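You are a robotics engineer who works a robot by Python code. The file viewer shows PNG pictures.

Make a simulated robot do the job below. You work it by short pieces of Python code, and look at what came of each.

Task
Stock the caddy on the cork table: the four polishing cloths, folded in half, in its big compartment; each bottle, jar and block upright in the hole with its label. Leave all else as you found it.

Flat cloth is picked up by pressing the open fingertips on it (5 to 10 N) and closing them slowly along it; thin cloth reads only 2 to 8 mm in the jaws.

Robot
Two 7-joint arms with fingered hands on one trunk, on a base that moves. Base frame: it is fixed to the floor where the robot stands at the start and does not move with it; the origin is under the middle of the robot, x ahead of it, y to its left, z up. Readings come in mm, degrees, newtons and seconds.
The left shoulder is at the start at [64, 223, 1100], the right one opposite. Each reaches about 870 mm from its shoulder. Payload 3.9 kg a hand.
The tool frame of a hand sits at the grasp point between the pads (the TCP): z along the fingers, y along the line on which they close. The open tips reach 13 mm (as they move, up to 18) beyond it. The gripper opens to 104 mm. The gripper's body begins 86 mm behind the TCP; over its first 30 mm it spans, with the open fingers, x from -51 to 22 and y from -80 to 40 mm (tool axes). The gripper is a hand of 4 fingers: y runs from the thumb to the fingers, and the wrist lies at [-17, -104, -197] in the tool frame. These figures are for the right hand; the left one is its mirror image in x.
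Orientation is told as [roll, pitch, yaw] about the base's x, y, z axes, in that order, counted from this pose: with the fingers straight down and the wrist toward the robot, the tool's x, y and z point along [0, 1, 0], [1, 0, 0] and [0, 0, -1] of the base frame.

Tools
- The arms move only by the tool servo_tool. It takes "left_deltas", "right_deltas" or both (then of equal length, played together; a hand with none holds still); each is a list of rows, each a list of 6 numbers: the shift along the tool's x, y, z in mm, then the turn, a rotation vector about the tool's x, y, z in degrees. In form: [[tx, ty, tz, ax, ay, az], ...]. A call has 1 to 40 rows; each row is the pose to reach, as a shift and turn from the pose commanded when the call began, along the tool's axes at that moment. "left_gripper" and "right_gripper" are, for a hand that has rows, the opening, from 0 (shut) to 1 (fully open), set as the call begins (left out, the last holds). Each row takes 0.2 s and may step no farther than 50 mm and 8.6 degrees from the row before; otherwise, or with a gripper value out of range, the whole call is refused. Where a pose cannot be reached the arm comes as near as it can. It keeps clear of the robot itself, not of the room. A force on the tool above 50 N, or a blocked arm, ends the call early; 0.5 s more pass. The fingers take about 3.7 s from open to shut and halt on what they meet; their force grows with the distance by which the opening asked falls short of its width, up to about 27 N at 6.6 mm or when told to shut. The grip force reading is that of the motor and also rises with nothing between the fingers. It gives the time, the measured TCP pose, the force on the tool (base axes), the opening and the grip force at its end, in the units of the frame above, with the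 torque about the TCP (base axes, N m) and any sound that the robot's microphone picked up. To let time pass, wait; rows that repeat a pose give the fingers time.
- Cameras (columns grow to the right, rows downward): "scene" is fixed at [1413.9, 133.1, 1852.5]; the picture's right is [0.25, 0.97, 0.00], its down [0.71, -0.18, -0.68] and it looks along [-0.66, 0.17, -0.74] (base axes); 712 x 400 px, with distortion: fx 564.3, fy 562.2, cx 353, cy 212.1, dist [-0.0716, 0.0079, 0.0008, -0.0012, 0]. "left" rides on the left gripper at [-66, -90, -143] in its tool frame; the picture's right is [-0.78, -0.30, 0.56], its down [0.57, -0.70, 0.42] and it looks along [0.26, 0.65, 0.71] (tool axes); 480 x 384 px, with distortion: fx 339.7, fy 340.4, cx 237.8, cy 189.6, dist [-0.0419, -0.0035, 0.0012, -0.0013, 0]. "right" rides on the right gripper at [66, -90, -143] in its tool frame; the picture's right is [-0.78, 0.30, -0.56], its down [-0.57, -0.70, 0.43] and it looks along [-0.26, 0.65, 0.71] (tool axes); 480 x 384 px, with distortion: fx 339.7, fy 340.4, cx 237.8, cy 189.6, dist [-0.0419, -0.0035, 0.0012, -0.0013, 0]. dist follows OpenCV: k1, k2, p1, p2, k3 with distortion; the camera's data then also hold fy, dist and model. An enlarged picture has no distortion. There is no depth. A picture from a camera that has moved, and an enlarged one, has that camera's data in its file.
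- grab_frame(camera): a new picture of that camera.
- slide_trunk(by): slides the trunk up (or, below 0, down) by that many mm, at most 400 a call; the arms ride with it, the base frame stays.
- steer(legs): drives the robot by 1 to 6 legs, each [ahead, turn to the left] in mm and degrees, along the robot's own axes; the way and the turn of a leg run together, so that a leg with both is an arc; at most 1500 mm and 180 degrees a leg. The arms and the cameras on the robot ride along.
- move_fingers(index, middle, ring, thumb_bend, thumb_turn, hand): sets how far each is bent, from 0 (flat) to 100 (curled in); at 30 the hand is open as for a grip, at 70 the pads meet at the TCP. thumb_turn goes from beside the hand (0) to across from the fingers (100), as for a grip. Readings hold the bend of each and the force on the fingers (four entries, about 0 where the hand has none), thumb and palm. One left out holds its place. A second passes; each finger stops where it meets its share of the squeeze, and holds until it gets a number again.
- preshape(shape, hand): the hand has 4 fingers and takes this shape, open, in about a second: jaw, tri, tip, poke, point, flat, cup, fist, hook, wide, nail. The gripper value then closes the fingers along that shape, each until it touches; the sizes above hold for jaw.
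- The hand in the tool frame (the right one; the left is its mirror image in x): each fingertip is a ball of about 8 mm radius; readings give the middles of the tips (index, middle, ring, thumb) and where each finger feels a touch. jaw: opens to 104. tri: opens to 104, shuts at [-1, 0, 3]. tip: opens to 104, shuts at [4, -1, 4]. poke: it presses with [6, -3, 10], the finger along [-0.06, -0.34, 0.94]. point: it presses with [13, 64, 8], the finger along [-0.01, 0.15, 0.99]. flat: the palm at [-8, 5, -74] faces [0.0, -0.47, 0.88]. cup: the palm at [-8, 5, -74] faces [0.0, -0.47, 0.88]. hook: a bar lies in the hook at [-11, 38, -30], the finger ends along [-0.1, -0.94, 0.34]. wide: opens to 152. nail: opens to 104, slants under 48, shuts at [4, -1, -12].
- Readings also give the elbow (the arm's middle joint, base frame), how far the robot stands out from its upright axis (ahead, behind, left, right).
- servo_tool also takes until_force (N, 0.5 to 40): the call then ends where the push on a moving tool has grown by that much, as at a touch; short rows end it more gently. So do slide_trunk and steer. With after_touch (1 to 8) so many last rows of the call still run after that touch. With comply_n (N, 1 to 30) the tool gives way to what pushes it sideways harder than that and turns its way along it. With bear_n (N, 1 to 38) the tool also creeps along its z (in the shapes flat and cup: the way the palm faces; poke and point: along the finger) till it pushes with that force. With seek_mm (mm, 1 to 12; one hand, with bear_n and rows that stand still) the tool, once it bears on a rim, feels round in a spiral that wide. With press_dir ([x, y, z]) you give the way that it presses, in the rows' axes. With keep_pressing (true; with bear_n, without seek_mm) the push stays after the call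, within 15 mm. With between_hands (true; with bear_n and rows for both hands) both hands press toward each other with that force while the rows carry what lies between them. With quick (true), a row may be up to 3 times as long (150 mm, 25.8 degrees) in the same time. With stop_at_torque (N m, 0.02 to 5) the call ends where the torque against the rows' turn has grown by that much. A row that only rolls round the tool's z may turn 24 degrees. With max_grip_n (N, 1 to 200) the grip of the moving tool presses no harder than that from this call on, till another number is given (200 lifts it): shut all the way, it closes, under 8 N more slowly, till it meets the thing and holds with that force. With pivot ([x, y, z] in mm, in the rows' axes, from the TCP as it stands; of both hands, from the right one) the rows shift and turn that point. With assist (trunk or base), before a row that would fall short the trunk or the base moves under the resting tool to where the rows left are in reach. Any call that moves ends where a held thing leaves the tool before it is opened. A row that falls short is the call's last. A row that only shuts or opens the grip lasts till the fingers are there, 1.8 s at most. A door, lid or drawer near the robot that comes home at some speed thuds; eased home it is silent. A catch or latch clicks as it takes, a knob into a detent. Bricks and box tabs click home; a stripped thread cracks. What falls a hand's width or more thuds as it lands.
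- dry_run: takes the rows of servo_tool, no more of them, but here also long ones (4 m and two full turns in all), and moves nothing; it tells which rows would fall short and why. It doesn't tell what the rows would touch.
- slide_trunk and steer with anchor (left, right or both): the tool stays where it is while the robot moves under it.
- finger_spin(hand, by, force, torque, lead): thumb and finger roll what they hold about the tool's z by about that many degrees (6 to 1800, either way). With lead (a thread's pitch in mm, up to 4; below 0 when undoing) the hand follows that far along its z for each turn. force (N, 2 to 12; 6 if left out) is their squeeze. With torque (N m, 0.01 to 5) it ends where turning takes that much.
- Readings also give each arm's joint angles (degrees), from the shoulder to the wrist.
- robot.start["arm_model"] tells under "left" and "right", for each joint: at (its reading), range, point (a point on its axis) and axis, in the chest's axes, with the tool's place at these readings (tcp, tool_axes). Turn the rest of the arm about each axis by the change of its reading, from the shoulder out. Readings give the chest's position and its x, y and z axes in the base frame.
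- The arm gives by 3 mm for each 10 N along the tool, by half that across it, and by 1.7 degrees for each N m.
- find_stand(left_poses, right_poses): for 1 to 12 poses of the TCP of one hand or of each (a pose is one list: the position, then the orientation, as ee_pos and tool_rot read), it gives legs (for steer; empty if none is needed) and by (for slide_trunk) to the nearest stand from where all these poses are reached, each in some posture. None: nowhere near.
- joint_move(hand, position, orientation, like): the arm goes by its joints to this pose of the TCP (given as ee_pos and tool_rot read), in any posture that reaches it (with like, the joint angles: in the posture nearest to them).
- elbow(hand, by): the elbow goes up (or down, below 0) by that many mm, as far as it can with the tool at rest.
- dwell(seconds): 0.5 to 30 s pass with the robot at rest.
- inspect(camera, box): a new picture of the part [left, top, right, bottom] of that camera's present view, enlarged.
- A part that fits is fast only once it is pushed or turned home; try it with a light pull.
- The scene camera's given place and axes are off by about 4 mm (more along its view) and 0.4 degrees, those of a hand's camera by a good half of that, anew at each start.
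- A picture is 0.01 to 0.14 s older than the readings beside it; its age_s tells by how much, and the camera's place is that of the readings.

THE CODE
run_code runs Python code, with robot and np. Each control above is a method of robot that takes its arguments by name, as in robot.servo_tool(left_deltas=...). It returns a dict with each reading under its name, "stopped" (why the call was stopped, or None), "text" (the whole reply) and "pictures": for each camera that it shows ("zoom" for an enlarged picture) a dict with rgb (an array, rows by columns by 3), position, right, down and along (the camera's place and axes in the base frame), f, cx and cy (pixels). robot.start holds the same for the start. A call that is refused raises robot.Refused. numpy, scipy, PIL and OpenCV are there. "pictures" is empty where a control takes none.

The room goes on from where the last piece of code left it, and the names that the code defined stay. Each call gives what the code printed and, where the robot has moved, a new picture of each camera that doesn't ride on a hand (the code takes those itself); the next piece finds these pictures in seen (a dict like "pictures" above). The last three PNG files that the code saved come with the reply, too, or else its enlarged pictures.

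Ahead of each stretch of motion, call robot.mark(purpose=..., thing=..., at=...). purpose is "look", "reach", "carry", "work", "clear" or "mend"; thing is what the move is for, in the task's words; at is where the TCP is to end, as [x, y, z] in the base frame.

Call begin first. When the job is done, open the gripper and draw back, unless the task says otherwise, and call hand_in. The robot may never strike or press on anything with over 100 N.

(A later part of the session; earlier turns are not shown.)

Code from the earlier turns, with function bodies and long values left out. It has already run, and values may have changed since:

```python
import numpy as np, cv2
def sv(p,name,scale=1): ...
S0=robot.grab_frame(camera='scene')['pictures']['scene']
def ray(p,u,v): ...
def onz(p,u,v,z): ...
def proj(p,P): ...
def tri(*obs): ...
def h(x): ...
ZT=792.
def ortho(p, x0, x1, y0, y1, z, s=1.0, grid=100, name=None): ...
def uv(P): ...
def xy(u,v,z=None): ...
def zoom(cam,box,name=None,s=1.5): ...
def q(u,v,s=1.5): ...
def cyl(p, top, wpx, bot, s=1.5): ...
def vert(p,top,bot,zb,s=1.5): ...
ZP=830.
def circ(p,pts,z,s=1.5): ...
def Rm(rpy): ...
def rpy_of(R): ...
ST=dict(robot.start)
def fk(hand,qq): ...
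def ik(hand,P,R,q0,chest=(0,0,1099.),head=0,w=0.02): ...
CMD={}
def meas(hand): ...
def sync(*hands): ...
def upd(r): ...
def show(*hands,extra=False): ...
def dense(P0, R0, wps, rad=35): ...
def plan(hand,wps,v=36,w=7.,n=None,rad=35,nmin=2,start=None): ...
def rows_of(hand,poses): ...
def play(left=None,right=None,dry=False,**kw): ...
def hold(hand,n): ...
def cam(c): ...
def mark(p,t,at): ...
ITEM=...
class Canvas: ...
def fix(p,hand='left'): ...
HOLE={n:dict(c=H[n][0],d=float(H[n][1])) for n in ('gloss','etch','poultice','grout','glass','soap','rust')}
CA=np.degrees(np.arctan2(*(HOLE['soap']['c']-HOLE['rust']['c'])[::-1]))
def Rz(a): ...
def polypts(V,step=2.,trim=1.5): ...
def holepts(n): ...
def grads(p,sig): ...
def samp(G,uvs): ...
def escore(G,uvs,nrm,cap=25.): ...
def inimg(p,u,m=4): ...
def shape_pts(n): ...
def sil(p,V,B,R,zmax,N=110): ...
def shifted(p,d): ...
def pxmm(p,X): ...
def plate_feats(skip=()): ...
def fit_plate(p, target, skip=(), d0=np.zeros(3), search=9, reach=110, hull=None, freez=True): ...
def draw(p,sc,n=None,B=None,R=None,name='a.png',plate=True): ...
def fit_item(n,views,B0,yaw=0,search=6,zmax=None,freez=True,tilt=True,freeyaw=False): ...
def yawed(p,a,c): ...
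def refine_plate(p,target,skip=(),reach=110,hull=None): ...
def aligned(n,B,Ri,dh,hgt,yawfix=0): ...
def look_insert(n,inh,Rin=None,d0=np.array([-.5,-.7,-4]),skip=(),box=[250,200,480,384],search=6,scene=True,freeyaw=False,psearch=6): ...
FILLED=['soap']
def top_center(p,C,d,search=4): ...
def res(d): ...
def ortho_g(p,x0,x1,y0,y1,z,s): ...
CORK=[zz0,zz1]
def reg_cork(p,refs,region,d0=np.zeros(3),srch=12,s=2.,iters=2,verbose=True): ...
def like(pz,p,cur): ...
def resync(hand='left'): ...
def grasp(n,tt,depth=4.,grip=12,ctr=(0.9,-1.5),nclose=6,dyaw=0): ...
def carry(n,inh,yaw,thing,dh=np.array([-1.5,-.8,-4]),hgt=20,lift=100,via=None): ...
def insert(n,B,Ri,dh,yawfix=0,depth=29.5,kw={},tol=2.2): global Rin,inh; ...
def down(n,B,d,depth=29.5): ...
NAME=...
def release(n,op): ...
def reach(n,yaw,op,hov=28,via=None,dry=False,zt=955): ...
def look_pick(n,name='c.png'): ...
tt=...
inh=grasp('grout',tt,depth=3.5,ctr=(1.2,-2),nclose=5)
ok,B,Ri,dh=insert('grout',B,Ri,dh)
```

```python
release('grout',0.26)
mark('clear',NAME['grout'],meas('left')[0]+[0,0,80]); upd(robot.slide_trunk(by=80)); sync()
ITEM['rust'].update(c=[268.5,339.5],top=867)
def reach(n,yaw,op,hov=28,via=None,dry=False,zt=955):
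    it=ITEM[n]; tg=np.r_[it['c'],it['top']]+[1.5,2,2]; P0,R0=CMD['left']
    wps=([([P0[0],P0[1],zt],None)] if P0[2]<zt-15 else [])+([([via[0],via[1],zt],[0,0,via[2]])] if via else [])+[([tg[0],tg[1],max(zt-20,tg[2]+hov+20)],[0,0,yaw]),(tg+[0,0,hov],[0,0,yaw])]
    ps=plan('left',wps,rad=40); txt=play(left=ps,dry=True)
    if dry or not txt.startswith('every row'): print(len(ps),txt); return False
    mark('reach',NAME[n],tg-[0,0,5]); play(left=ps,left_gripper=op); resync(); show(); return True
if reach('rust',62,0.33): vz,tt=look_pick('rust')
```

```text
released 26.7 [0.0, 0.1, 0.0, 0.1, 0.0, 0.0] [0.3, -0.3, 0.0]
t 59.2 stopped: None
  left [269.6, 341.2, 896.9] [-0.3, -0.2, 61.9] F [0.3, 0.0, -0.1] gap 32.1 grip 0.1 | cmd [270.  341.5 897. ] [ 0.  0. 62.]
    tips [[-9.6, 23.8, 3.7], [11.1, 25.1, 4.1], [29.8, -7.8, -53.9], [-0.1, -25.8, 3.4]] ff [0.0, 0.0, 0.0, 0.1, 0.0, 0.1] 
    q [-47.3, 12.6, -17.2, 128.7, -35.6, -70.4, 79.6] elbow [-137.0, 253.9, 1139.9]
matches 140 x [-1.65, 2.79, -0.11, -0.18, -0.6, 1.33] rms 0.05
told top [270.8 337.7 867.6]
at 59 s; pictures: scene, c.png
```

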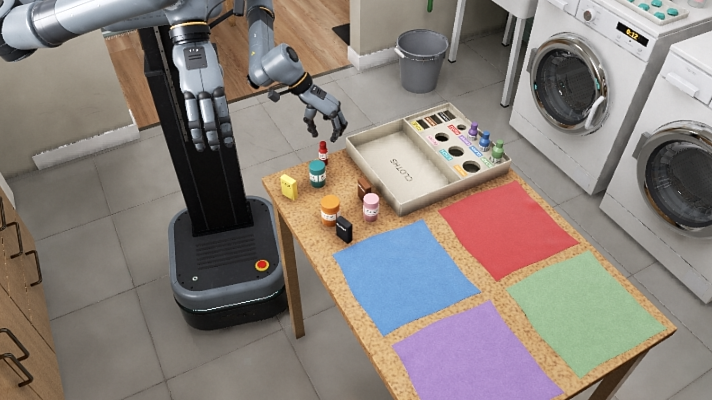

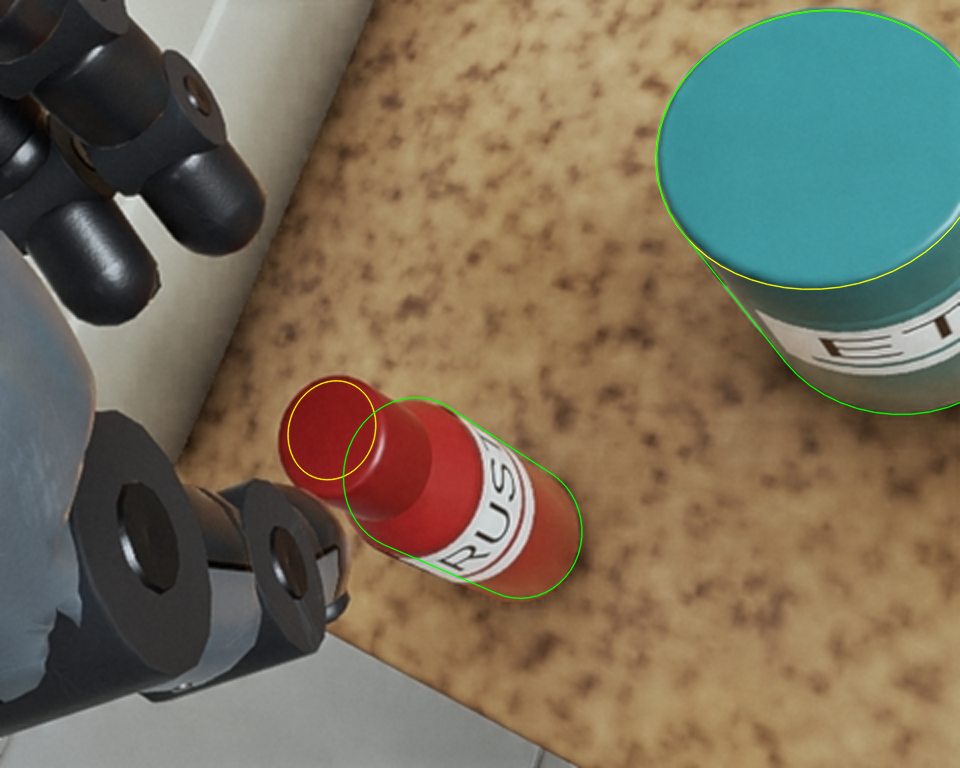

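```python
X,e=tri((zz0,*q(666,62)),(vz,*q(331,436,2))); print(X,e); ITEM['rust'].update(c=list(X[:2]),top=X[2])
inh=grasp('rust',tt,depth=3.5,ctr=(1.2,-2),nclose=5); print('inh',inh)
if ST['left_finger_gap']>3 and ST['left_grip_force']>4:
    if carry('rust',inh,62,NAME['rust'],dh=np.array([-3,1,-2.]),lift=85): B,Ri,dh=look_insert('rust',inh,skip=FILLED,search=7.5,d0=np.array([-3,1,-2.]))
```

```text
[267.6 339.3 866.5] [0.2, 0.2]
t 63.4 stopped: None
  left [272.0, 338.9, 863.7] [0.6, -0.1, 61.9] F [0.3, -0.1, 0.2] gap 9.9 grip 10.9 | cmd [272.3 339.  863.7] [ 0.9  0.3 62. ]
    tips [[-8.1, 9.9, 4.5], [11.8, 9.2, 4.0], [29.8, -5.9, -63.1], [0.9, -16.0, 1.8]] ff [5.3, 4.7, 0.0, 0.1, 9.7, 0.0] 
    q [-44.6, 14.2, -18.3, 122.3, -36.1, -68.9, 83.9] elbow [-127.0, 265.1, 1133.0]
  ! left_touch: [[-4.6, 5.8, 3.8], [6.5, 4.3, 4.1], -, [1.2, -9.3, 2.8]]
inh [ 1.2 -2.5 71.1]
t 67.4 stopped: None
  left [258.1, 750.1, 923.8] [0.2, -0.2, 62.0] F [0.0, -0.1, -0.2] gap 8.5 grip 11.6 | cmd [258.1 750.1 923.8] [ 0.2 -0.2 62. ]
    tips [[-8.1, 9.9, 4.5], [11.8, 9.2, 4.0], [29.9, -4.7, -65.6], [0.6, -15.4, 2.2]] ff [6.0, 5.3, 0.0, 0.0, 10.9, 0.0] 
    q [-30.7, 41.6, 28.8, 87.9, 27.7, -50.1, 40.2] elbow [-50.0, 417.9, 1168.0]
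  ! left_touch: [[-4.5, 5.5, 4.5], [6.6, 4.4, 5.4], -, [1.0, -9.9, 2.7]]
hand shift [-2.8 -0.2 -1.7] yaw 0.9 0.55 scene shift [-0.1  0.2  0. ] | B [252.6 750.4 853.6] B0 [252.9 748.6 851. ] axis [ 2.2 -2.7] yaw 0.1 score 0.52 need [ 0.8 -1.4]
at 67 s; pictures: scene, a.png, b.png
```

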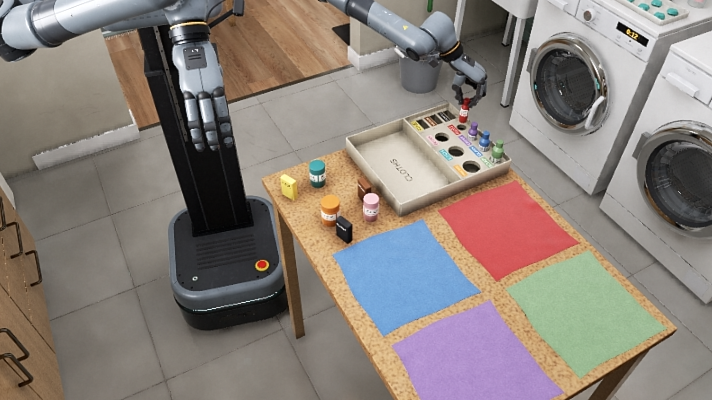

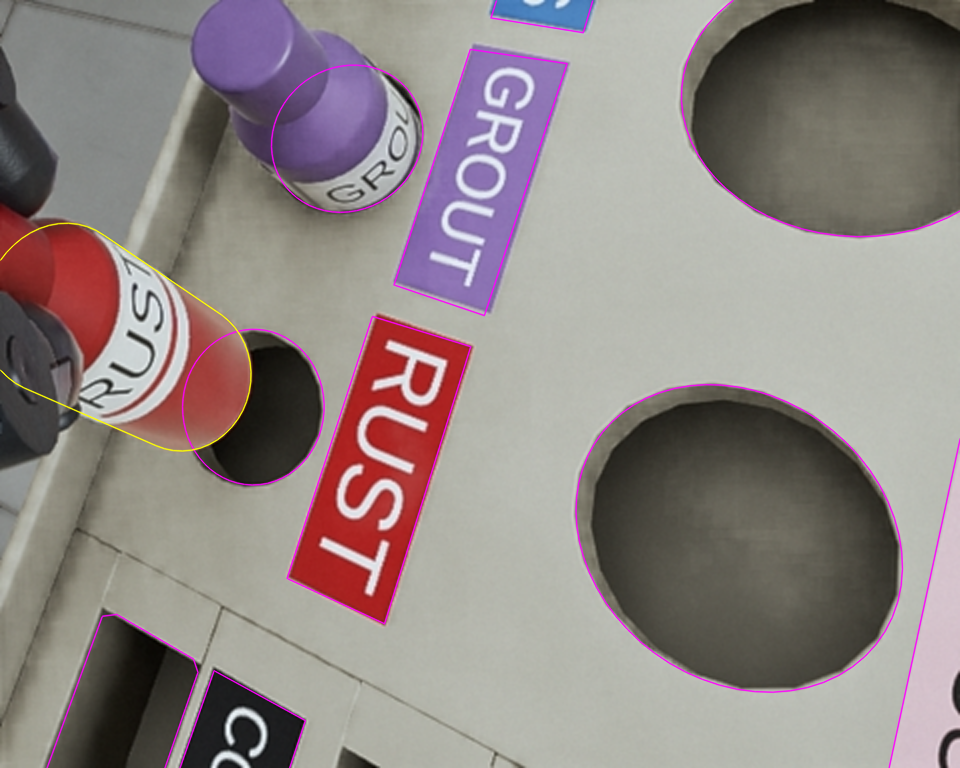

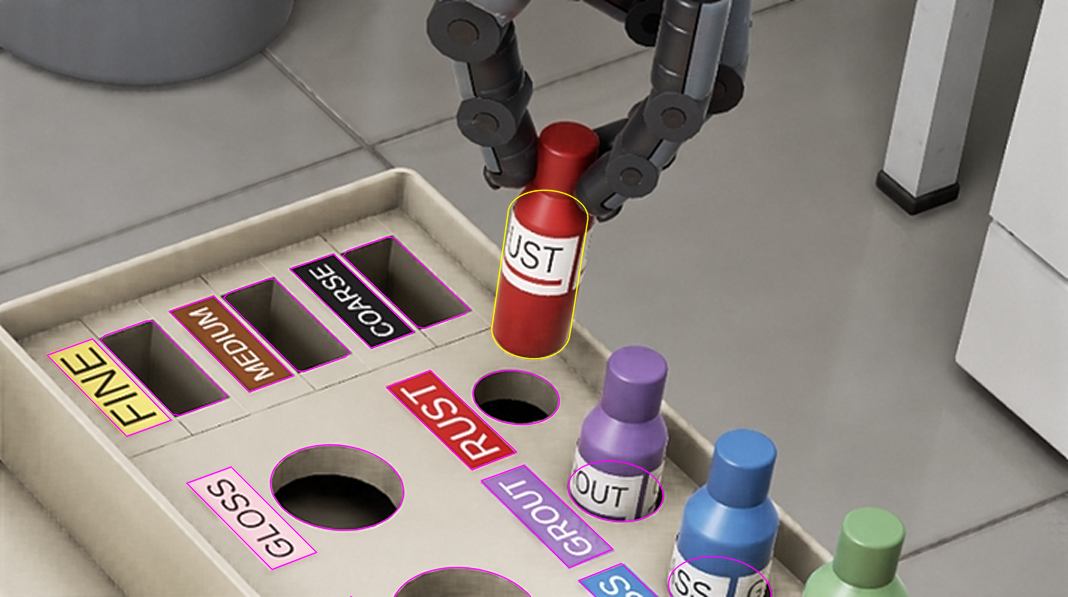

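```python
ok,B,Ri,dh=insert('rust',B,Ri,dh)
if ok:
    release('rust',0.26)
    if reach('coarse',122,0.35): vz,tt=look_pick('coarse')
```

```text
hand shift [-2.7  0.1 -1.6] yaw 0.8 0.55 scene shift [-0.1  0.2  0. ] | B [254.1 748.8 834.3] B0 [254.2 748.4 835.4] axis [-0.3 -0.5] yaw -0.0 score 0.54 need [-0.7  0.2]
t 71.1 stopped: None
  left [255.6, 750.9, 871.8] [-3.1, 0.9, 61.9] F [0.2, 0.1, 1.3] gap 8.7 grip 12.1 | cmd [255.7 752.1 871.4] [-3.   1.1 62. ]
    tips [[-8.1, 9.9, 4.5], [11.8, 9.2, 4.0], [29.9, -4.7, -65.6], [0.6, -15.4, 2.2]] ff [6.2, 5.5, 0.0, 0.0, 11.1, 0.0] 
    q [-26.8, 39.9, 26.2, 78.6, 30.6, -42.6, 36.3] elbow [-32.9, 412.9, 1155.0]
  ! left_touch: [[-5.1, 7.1, 3.2], [7.6, 5.2, 5.1], -, [1.8, -9.7, 2.2]]
depth 29.4
released 27.0 [0.0, 0.0, 0.0, 0.0, 0.0, 0.0] [0.2, -0.1, 0.4]
t 77.3 stopped: None
  left [547.2, 332.1, 886.4] [0.1, 0.4, 121.8] F [0.2, 0.1, -0.1] gap 34.9 grip 0.0 | cmd [547.2 332.1 886.4] [  0.1   0.4 121.8]
    tips [[-9.3, 26.0, 4.7], [10.9, 25.5, 3.7], [30.3, -8.2, -54.6], [0.2, -26.6, 3.8]] ff [0.1, 0.0, 0.0, 0.0, 0.0, 0.1] 
    q [29.4, 2.8, -0.4, 57.1, -24.4, -107.8, 125.3] elbow [243.0, 221.1, 1112.1]
matches 56 x [-0.44, -0.72, -5.14, -0.82, -0.32, 0.7] rms 0.06
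told top [544.8 335.7 860.3]
at 77 s; pictures: scene, a.png, b.png, c.png
```

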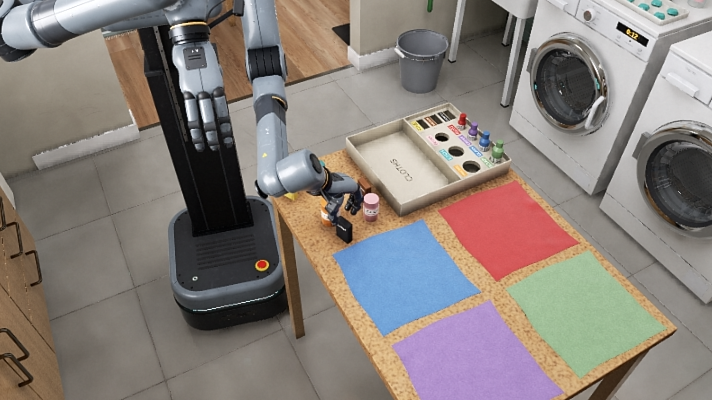

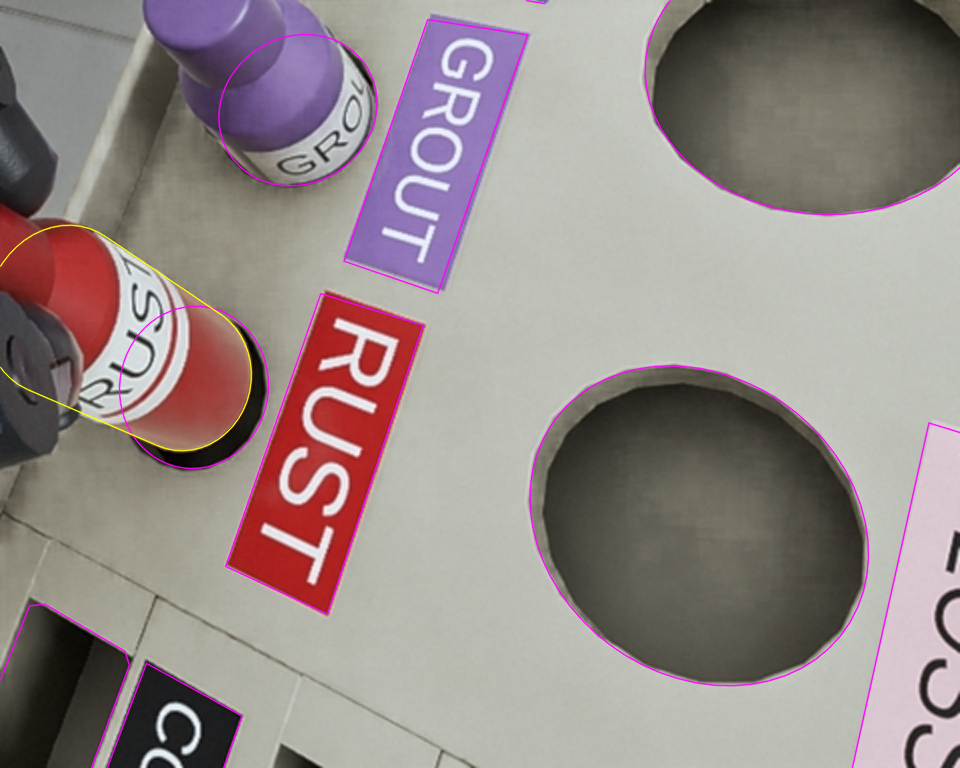

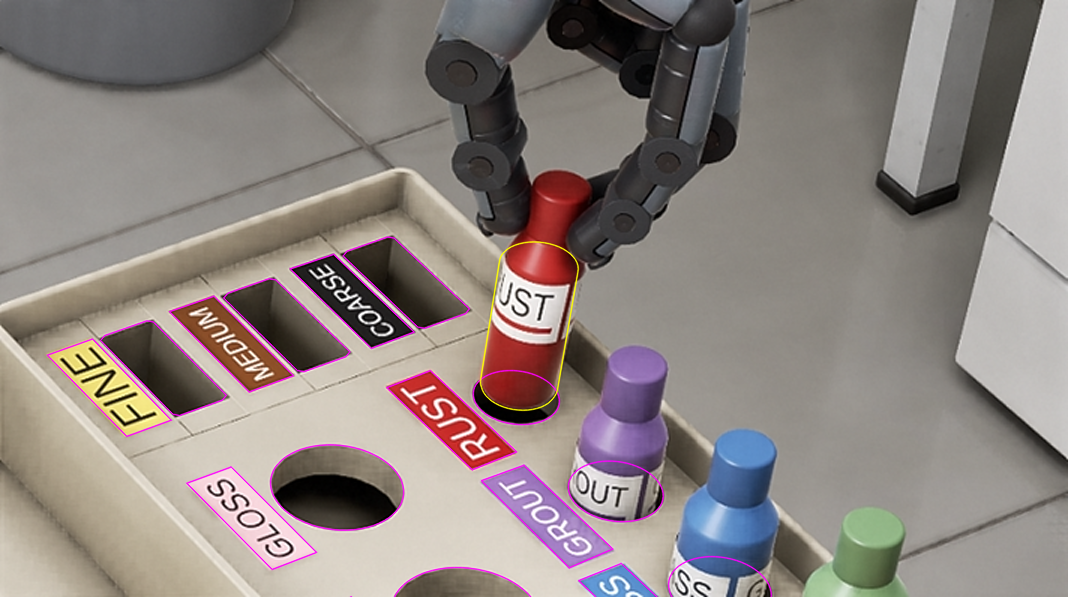

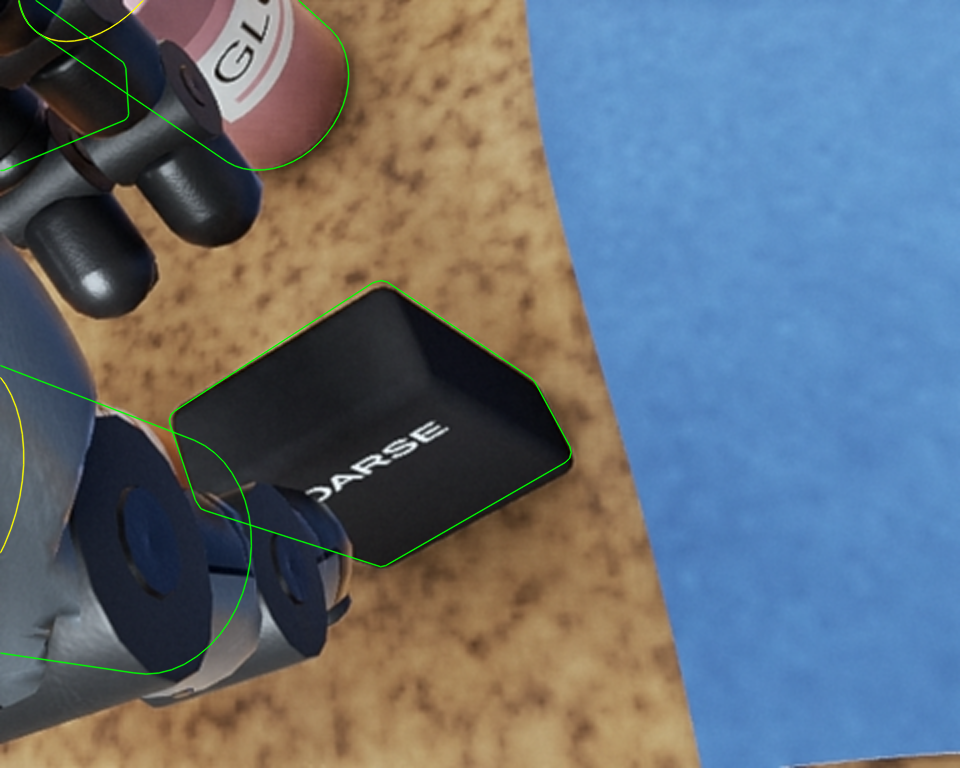

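```python
ITEM['coarse']['c']=[545.0,330.8]
inh=grasp('coarse',tt,depth=4,ctr=(1.2,-0.3),nclose=5,dyaw=-0.5); Rin=meas('left')[1].T@Rz(ITEM['coarse']['a']-0.7); print('inh',inh)
zoom('left',[190,180,370,350],'c.png',2)
if ST['left_finger_gap']>5 and ST['left_grip_force']>4:
    if carry('coarse',inh,CA+89,NAME['coarse'],dh=np.array([-3,1,-2.]),lift=95,hgt=24): B,Ri,dh=look_insert('coarse',inh,Rin,skip=FILLED,search=6,d0=np.array([-3,1,-2.]),freeyaw=True,box=[210,170,450,384])
```

```text
t 81.0 stopped: None
  left [545.6, 336.7, 856.7] [-0.3, -0.7, 121.7] F [0.2, 0.2, 0.2] gap 12.2 grip 12.2 | cmd [545.8 336.2 856.3] [ -0.2  -0.9 121.3]
    tips [[-7.9, 14.0, 4.3], [10.5, 12.5, 4.0], [29.2, -7.0, -63.0], [0.2, -16.2, 3.3]] ff [5.9, 6.0, 0.0, 0.0, 11.9, 0.0] 
    q [30.2, 3.0, -1.0, 50.5, -24.1, -103.0, 128.2] elbow [247.0, 221.0, 1115.0]
  ! left_touch: [[-7.6, 8.3, 3.9], [11.2, 7.4, 4.1], -, [0.6, -9.8, 2.8]]
inh [ 1.4 -0.7 58.4]
t 85.9 stopped: None
  left [191.5, 736.0, 914.6] [-0.1, -0.1, 103.1] F [0.2, 0.0, -0.5] gap 11.8 grip 12.0 | cmd [191.5 736.  914.6] [ -0.1  -0.1 103.1]
    tips [[-7.9, 14.0, 4.3], [10.5, 12.5, 4.0], [30.4, -4.8, -65.1], [0.2, -16.2, 3.3]] ff [5.8, 5.9, 0.1, 0.0, 11.6, 0.1] 
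    q [-17.1, 21.3, 42.6, 89.5, -5.5, -73.1, 63.3] elbow [0.8, 344.9, 1093.9]
  ! left_touch: [[-7.9, 7.3, 4.1], [10.5, 6.8, 4.0], -, [0.2, -9.9, 2.8]]
hand shift [-5.1  1.  -2. ] yaw 1.1 0.62 scene shift [-0.   0.1  0. ] | B [185.8 736.6 855.9] B0 [185.2 736.1 854.2] axis [-1.   0.1] yaw 16.5 score 0.59 need [ 3.9 -0.3]
at 86 s; pictures: scene, c.png, a.png, b.png
```

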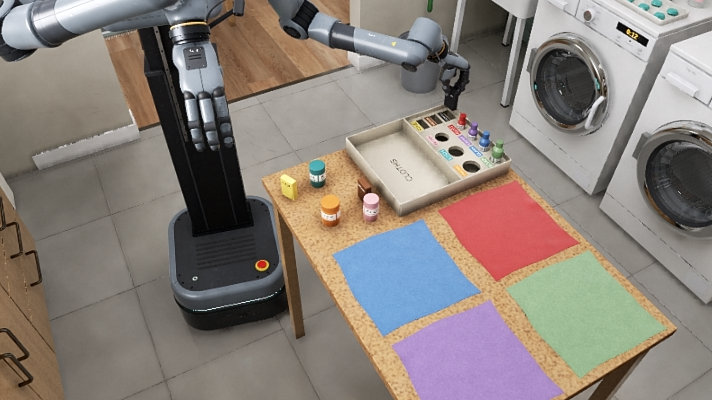

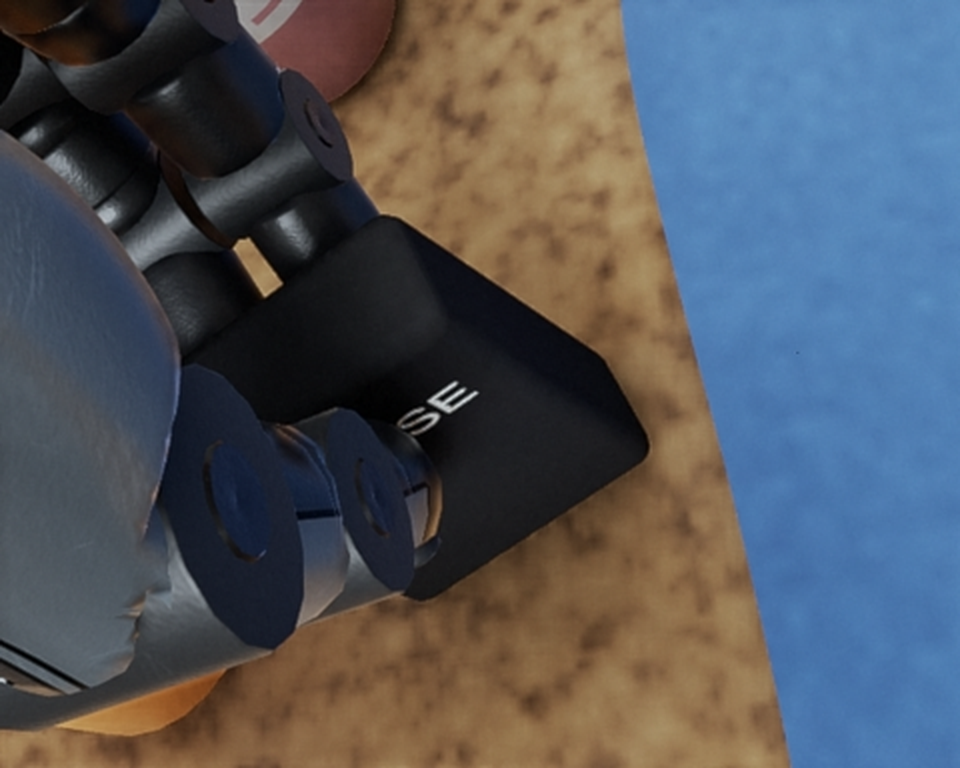

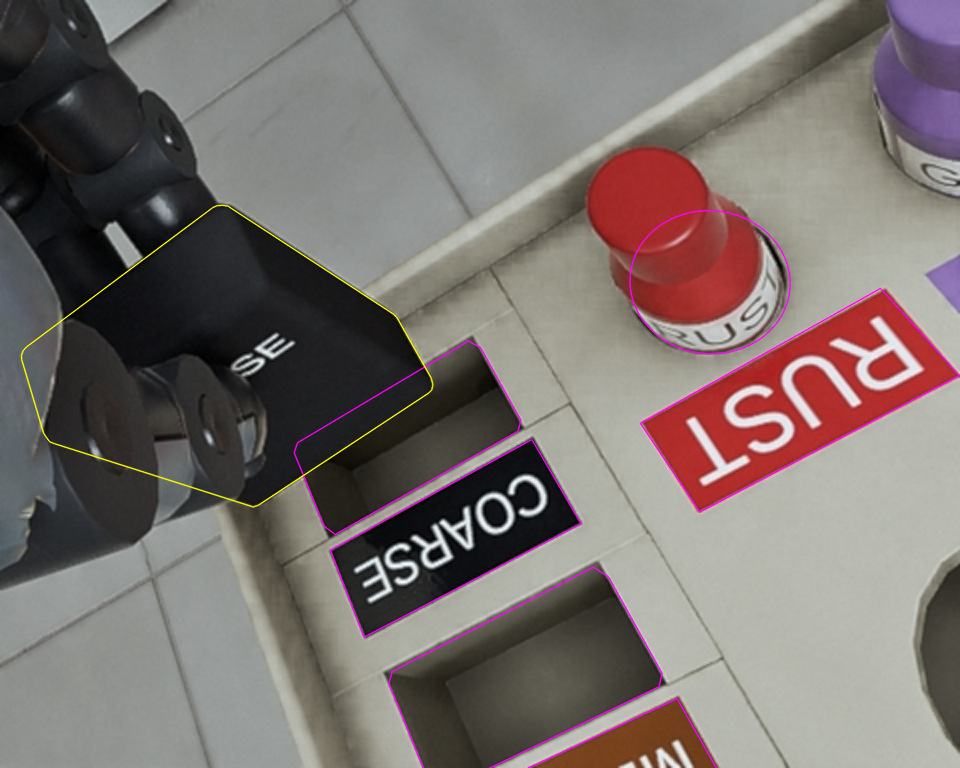

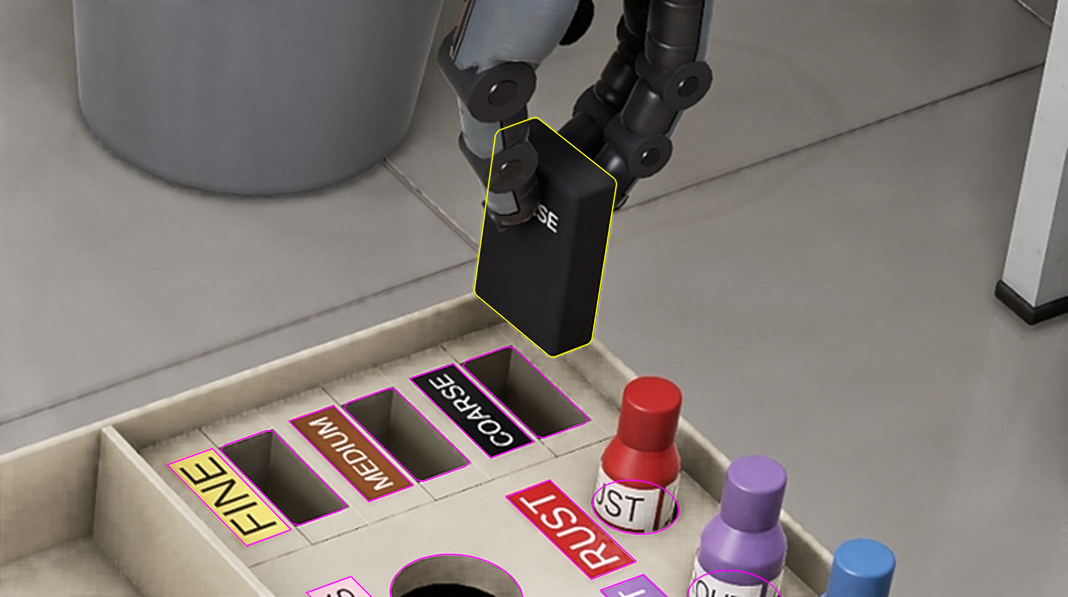

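```python
BK=dict(box=[210,170,450,384])
def yawof(Ri): return np.degrees(np.arctan2(Ri[1,0],Ri[0,0]))
def yfix(Ri): return (CA-yawof(Ri)+90)%180-90
ok,B,Ri,dh=insert('coarse',B,Ri,dh,yawfix=yfix(Ri),depth=26,kw=BK)
zoom('scene',[410,85,510,150],'c.png')
```

```text
hand shift [-5.6  1.2 -2.6] yaw 1.0 0.6 scene shift [-0.   0.2  0. ] | B [191.4 735.3 827.9] B0 [190.2 736.  834.6] axis [-0.9  1.1] yaw 14.0 score 0.58 need [-1.7  1. ]
t 88.6 stopped: stopped in row 4 (left hand): the force on the tool changed by as much as was asked; the commanded pose now lies on the row's line, as far along as the tool got
  left [195.5, 736.6, 889.1] [0.6, -0.3, 100.9] F [0.5, 0.0, -0.3] gap 11.8 grip 12.1 | cmd [195.5 736.6 889.1] [  0.6  -0.3 100.9]
    tips [[-7.9, 14.0, 4.3], [10.5, 12.5, 4.0], [30.4, -4.8, -65.1], [0.2, -16.2, 3.3]] ff [5.8, 5.9, 0.0, 0.1, 11.9, 0.0] 
    q [-16.5, 21.1, 41.1, 85.4, -6.4, -68.7, 63.1] elbow [3.8, 344.0, 1093.1]
  ! left_touch: [[-8.0, 8.2, 3.5], [10.9, 6.8, 4.1], -, [-0.2, -9.6, 3.1]]
depth 7.0
at 89 s; pictures: scene, a.png, b.png, c.png
```

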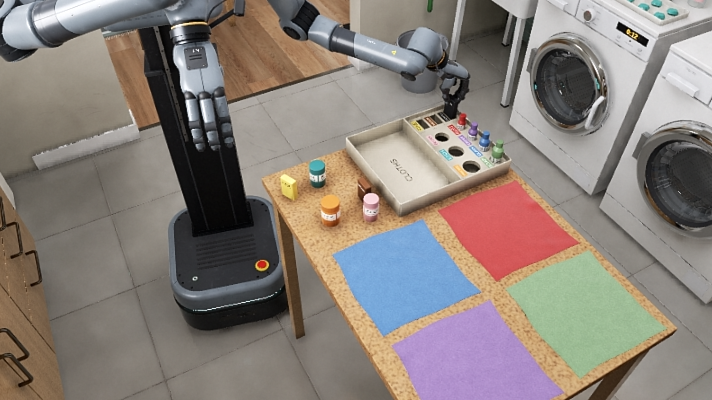

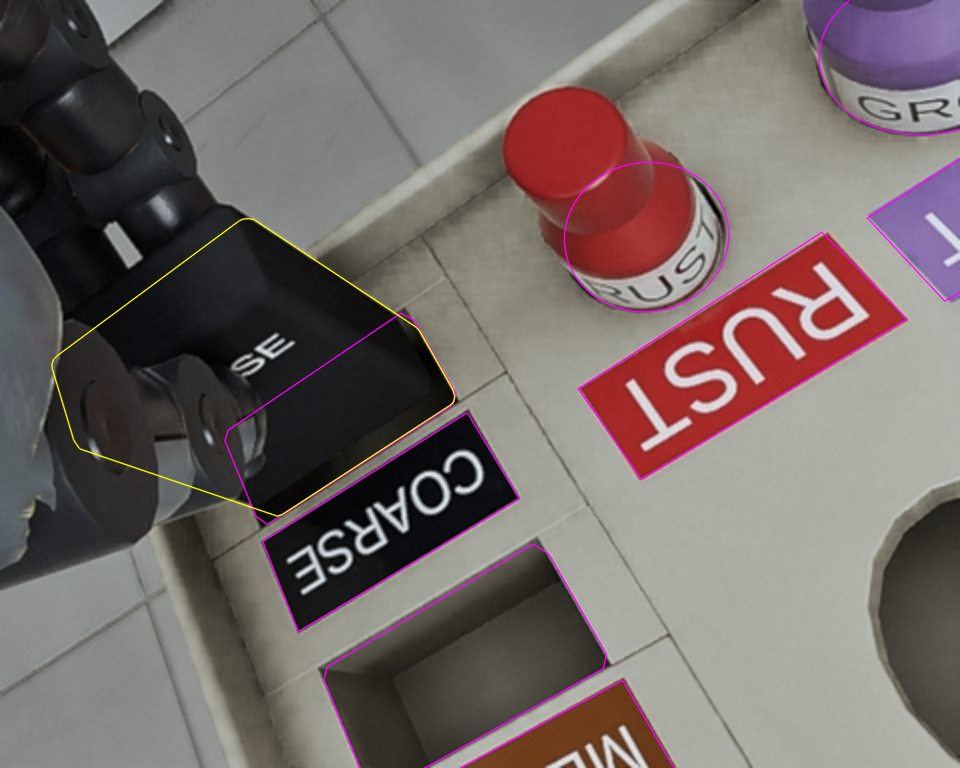

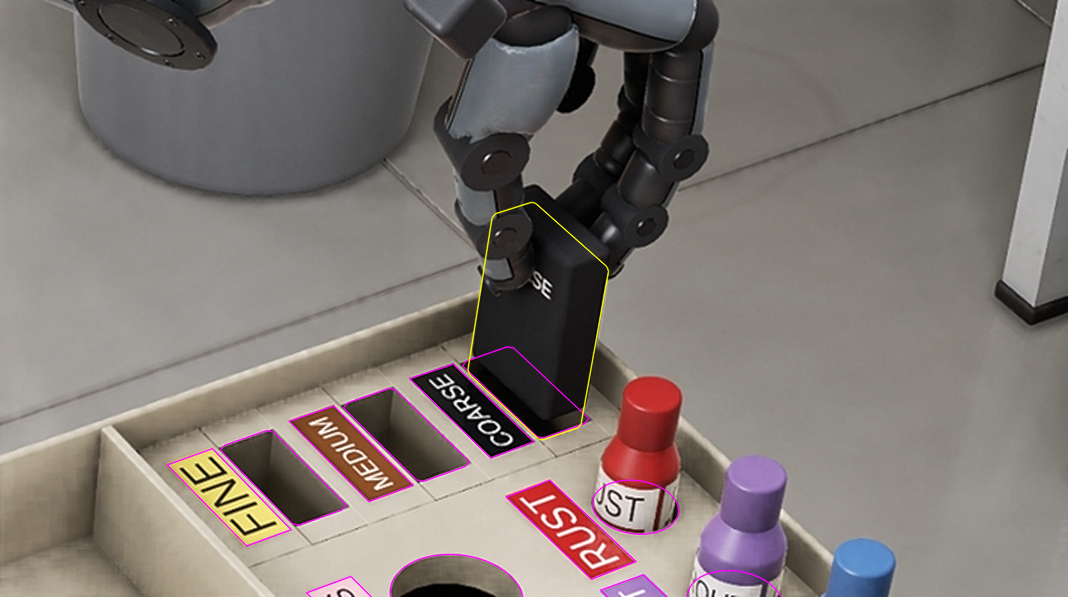

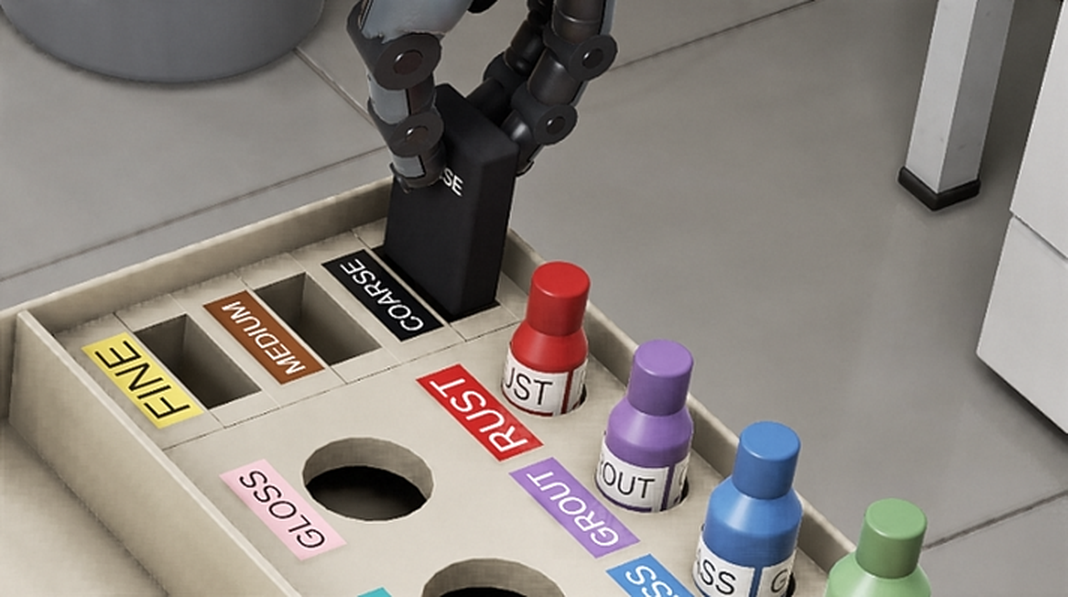

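```python
def look_rigid(n,inh,Rin,d0,box=[210,170,450,384]):
    zl=fix(zoom('left',box)); P,R=meas('left'); c=np.r_[HOLE[n]['c'],ZP]; V=shape_pts(n); Ri=R@Rin
    hull=sil(zl,V,P+R@inh,Ri,999)[2]; skip=FILLED
    dh,s1=fit_plate(zl,n,skip,d0=d0,search=3,hull=hull); vh,x,s1=refine_plate(shifted(zl,dh),n,skip,hull=hull)
    dh=dh+np.array([x[0],x[1],0])-(c-zl['position']-dh)/abs((c-zl['position']-dh)[2])*x[2]
    u=proj(S0,c+[0,0,35])[0]; zs=zoom('scene',[u[0]-50,u[1]-32,u[0]+50,u[1]+32]); ds,s2=fit_plate(zs,n,skip,search=3,freez=False)
    B=P+R@inh+dh; print('dh',dh,'ds',ds,'B',B,'need',HOLE[n]['c']-B[:2],'axis',Ri[:2,2]*57.3,'yaw',round(yawof(Ri),1))
    draw(vh,2,n,B,Ri,'a.png'); draw(shifted(zs,ds),1.5,n,B,Ri,'b.png'); return B,Ri,dh
B,Ri,dh=look_rigid('coarse',inh,Rin,dh)
```

```text
dh [-5.2  1.7 -3.5] ds [0.  0.2 0. ] B [188.9 738.  828.9] need [ 0.8 -1.7] axis [-0.3  0. ] yaw 14.3
at 89 s; pictures: a.png, b.png
```

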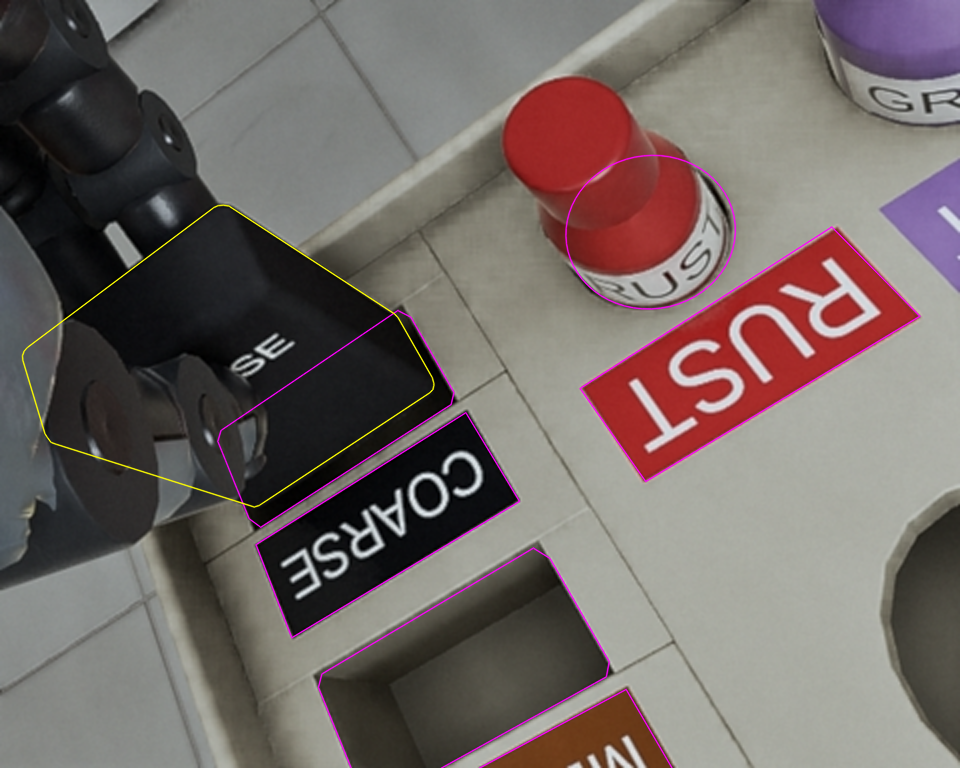

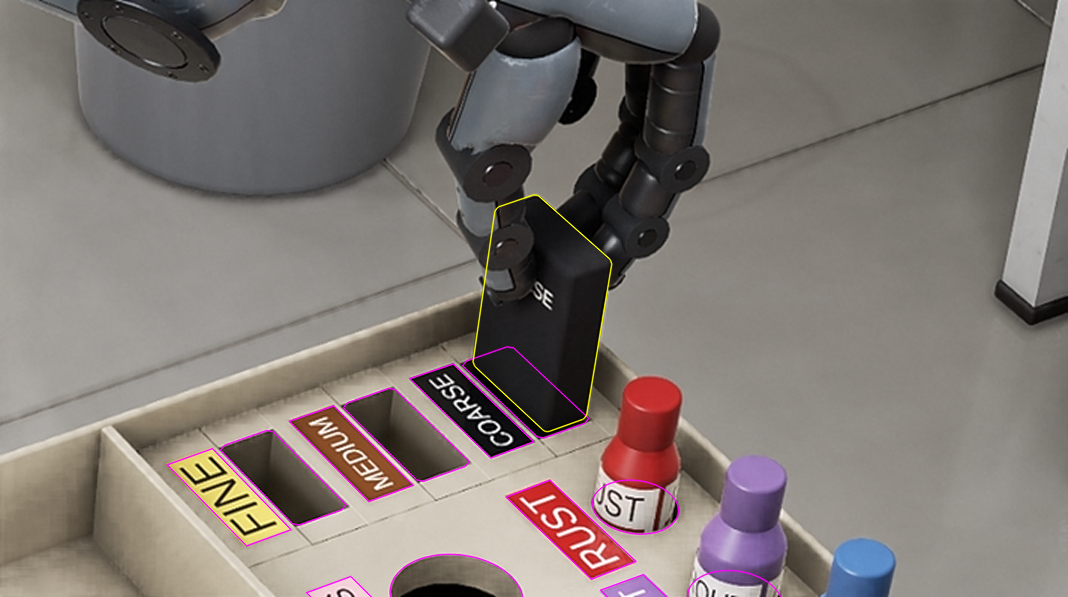

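```python
mark('mend',NAME['coarse'],meas('left')[0]+[0.8,-1.9,-26])
Pc,Rc=CMD['left']; d=np.array([0.7,-2.0,0]); z0=meas('left')[0][2]
ps=[(Pc+d*f+[0,0,k],Rc) for f,k in ((0.5,1.5),(1,1),(1,-2),(1,-6),(1,-11),(1,-16),(1,-21),(1,-25))]
play(left=ps,until_force=3); show(); print('sank',z0-meas('left')[0][2])
zoom('scene',[410,85,510,150],'c.png')
```

```text
t 90.5 stopped: None
  left [196.2, 734.3, 865.1] [0.6, -0.3, 100.9] F [0.4, 0.0, -0.7] gap 11.8 grip 12.1 | cmd [196.2 734.6 864.1] [  0.6  -0.3 100.9]
    tips [[-7.9, 14.0, 4.3], [10.5, 12.5, 4.0], [30.4, -4.8, -65.1], [0.2, -16.2, 3.3]] ff [6.0, 5.9, 0.0, 0.1, 11.8, 0.1] 
    q [-15.7, 20.4, 40.2, 81.5, -8.0, -65.1, 64.7] elbow [9.1, 339.9, 1091.0]
  ! left_touch: [[-8.1, 8.0, 5.1], [10.3, 7.7, 4.7], -, [-0.1, -9.8, 3.3]]
sank 24.0
at 91 s; pictures: scene, c.png
```

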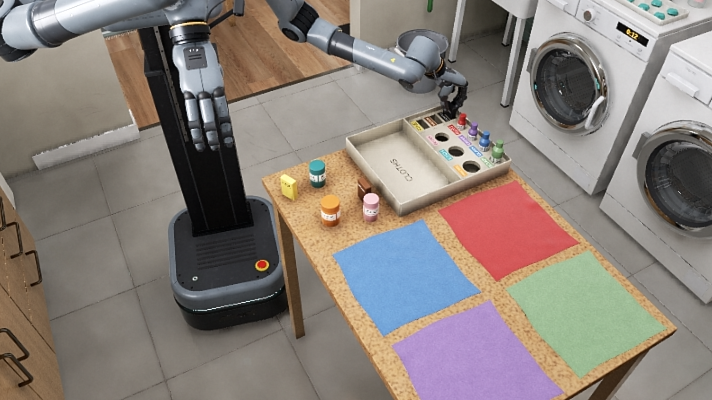

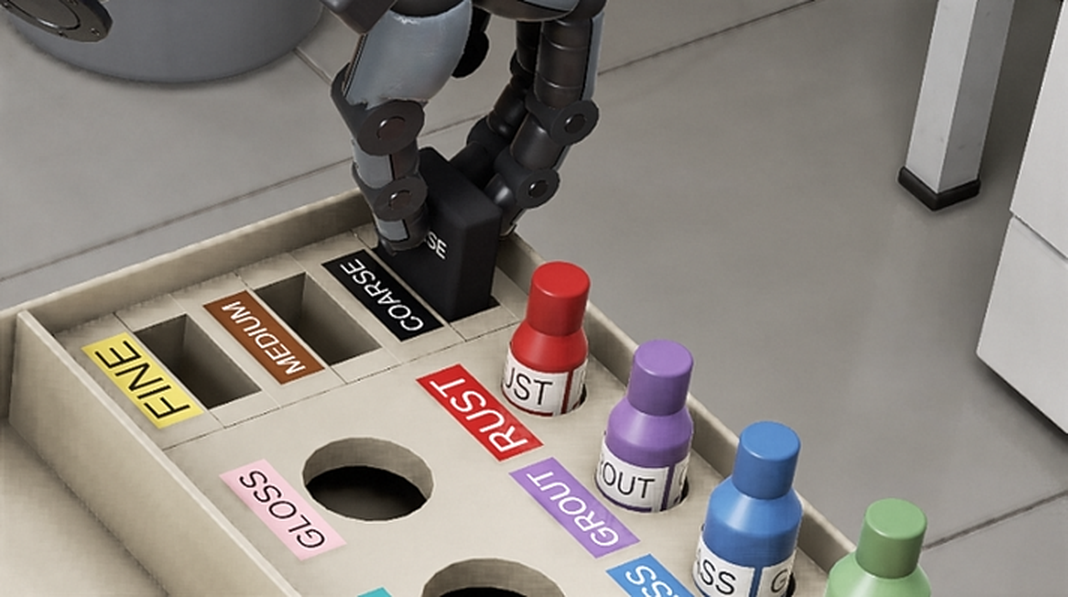

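```python
zk=zoom('scene',[410,85,510,150]); P,R=meas('left')
def on_tool_x(p,u,v,x,shift):
    o,d=ray(p,*q(u,v)); o=R.T@(o-shift-P); d=R.T@d; return o+d*(x-o[0])/d[0]
for n,u,v,x in [('DIP',538,188,-17),('PIP',574,121,-18),('thIP',399,200,-9),('thMCP',390,128,-11)]: print(n,on_tool_x(zk,u,v,x,dh))
release('coarse',0.26)
if reach('medium',106,0.31): vz,tt=look_pick('medium')
zoom('scene',[410,85,510,150],'b.png')
```

```text
DIP [-17.   21.6  -9.5]
PIP [-18.   30.4 -33.6]
thIP [ -9.  -26.1 -14.7]
thMCP [-11.  -35.1 -46.8]
released 26.8 [0.0, 0.0, 0.1, 0.1, 0.0, 0.0] [0.2, -0.1, 0.0]
t 95.8 stopped: None
  left [431.6, 413.4, 882.2] [0.3, -0.3, 105.7] F [0.2, 0.1, 0.3] gap 31.0 grip 0.0 | cmd [431.6 413.4 882.2] [  0.3  -0.3 105.7]
    tips [[-8.9, 23.9, 3.7], [11.8, 24.4, 3.5], [29.8, -6.7, -53.6], [0.4, -23.9, 3.3]] ff [0.0, 0.0, 0.0, 0.0, 0.0, 0.0] 
    q [0.7, 7.3, -0.6, 90.8, -29.0, -101.4, 102.3] elbow [104.3, 258.9, 1062.9]
matches 61 x [-2.65, 1.67, -3.43, -0.36, -0.54, 0.99] rms 0.13
told top [433.2 412.9 858.7]
at 96 s; pictures: scene, c.png, b.png
```

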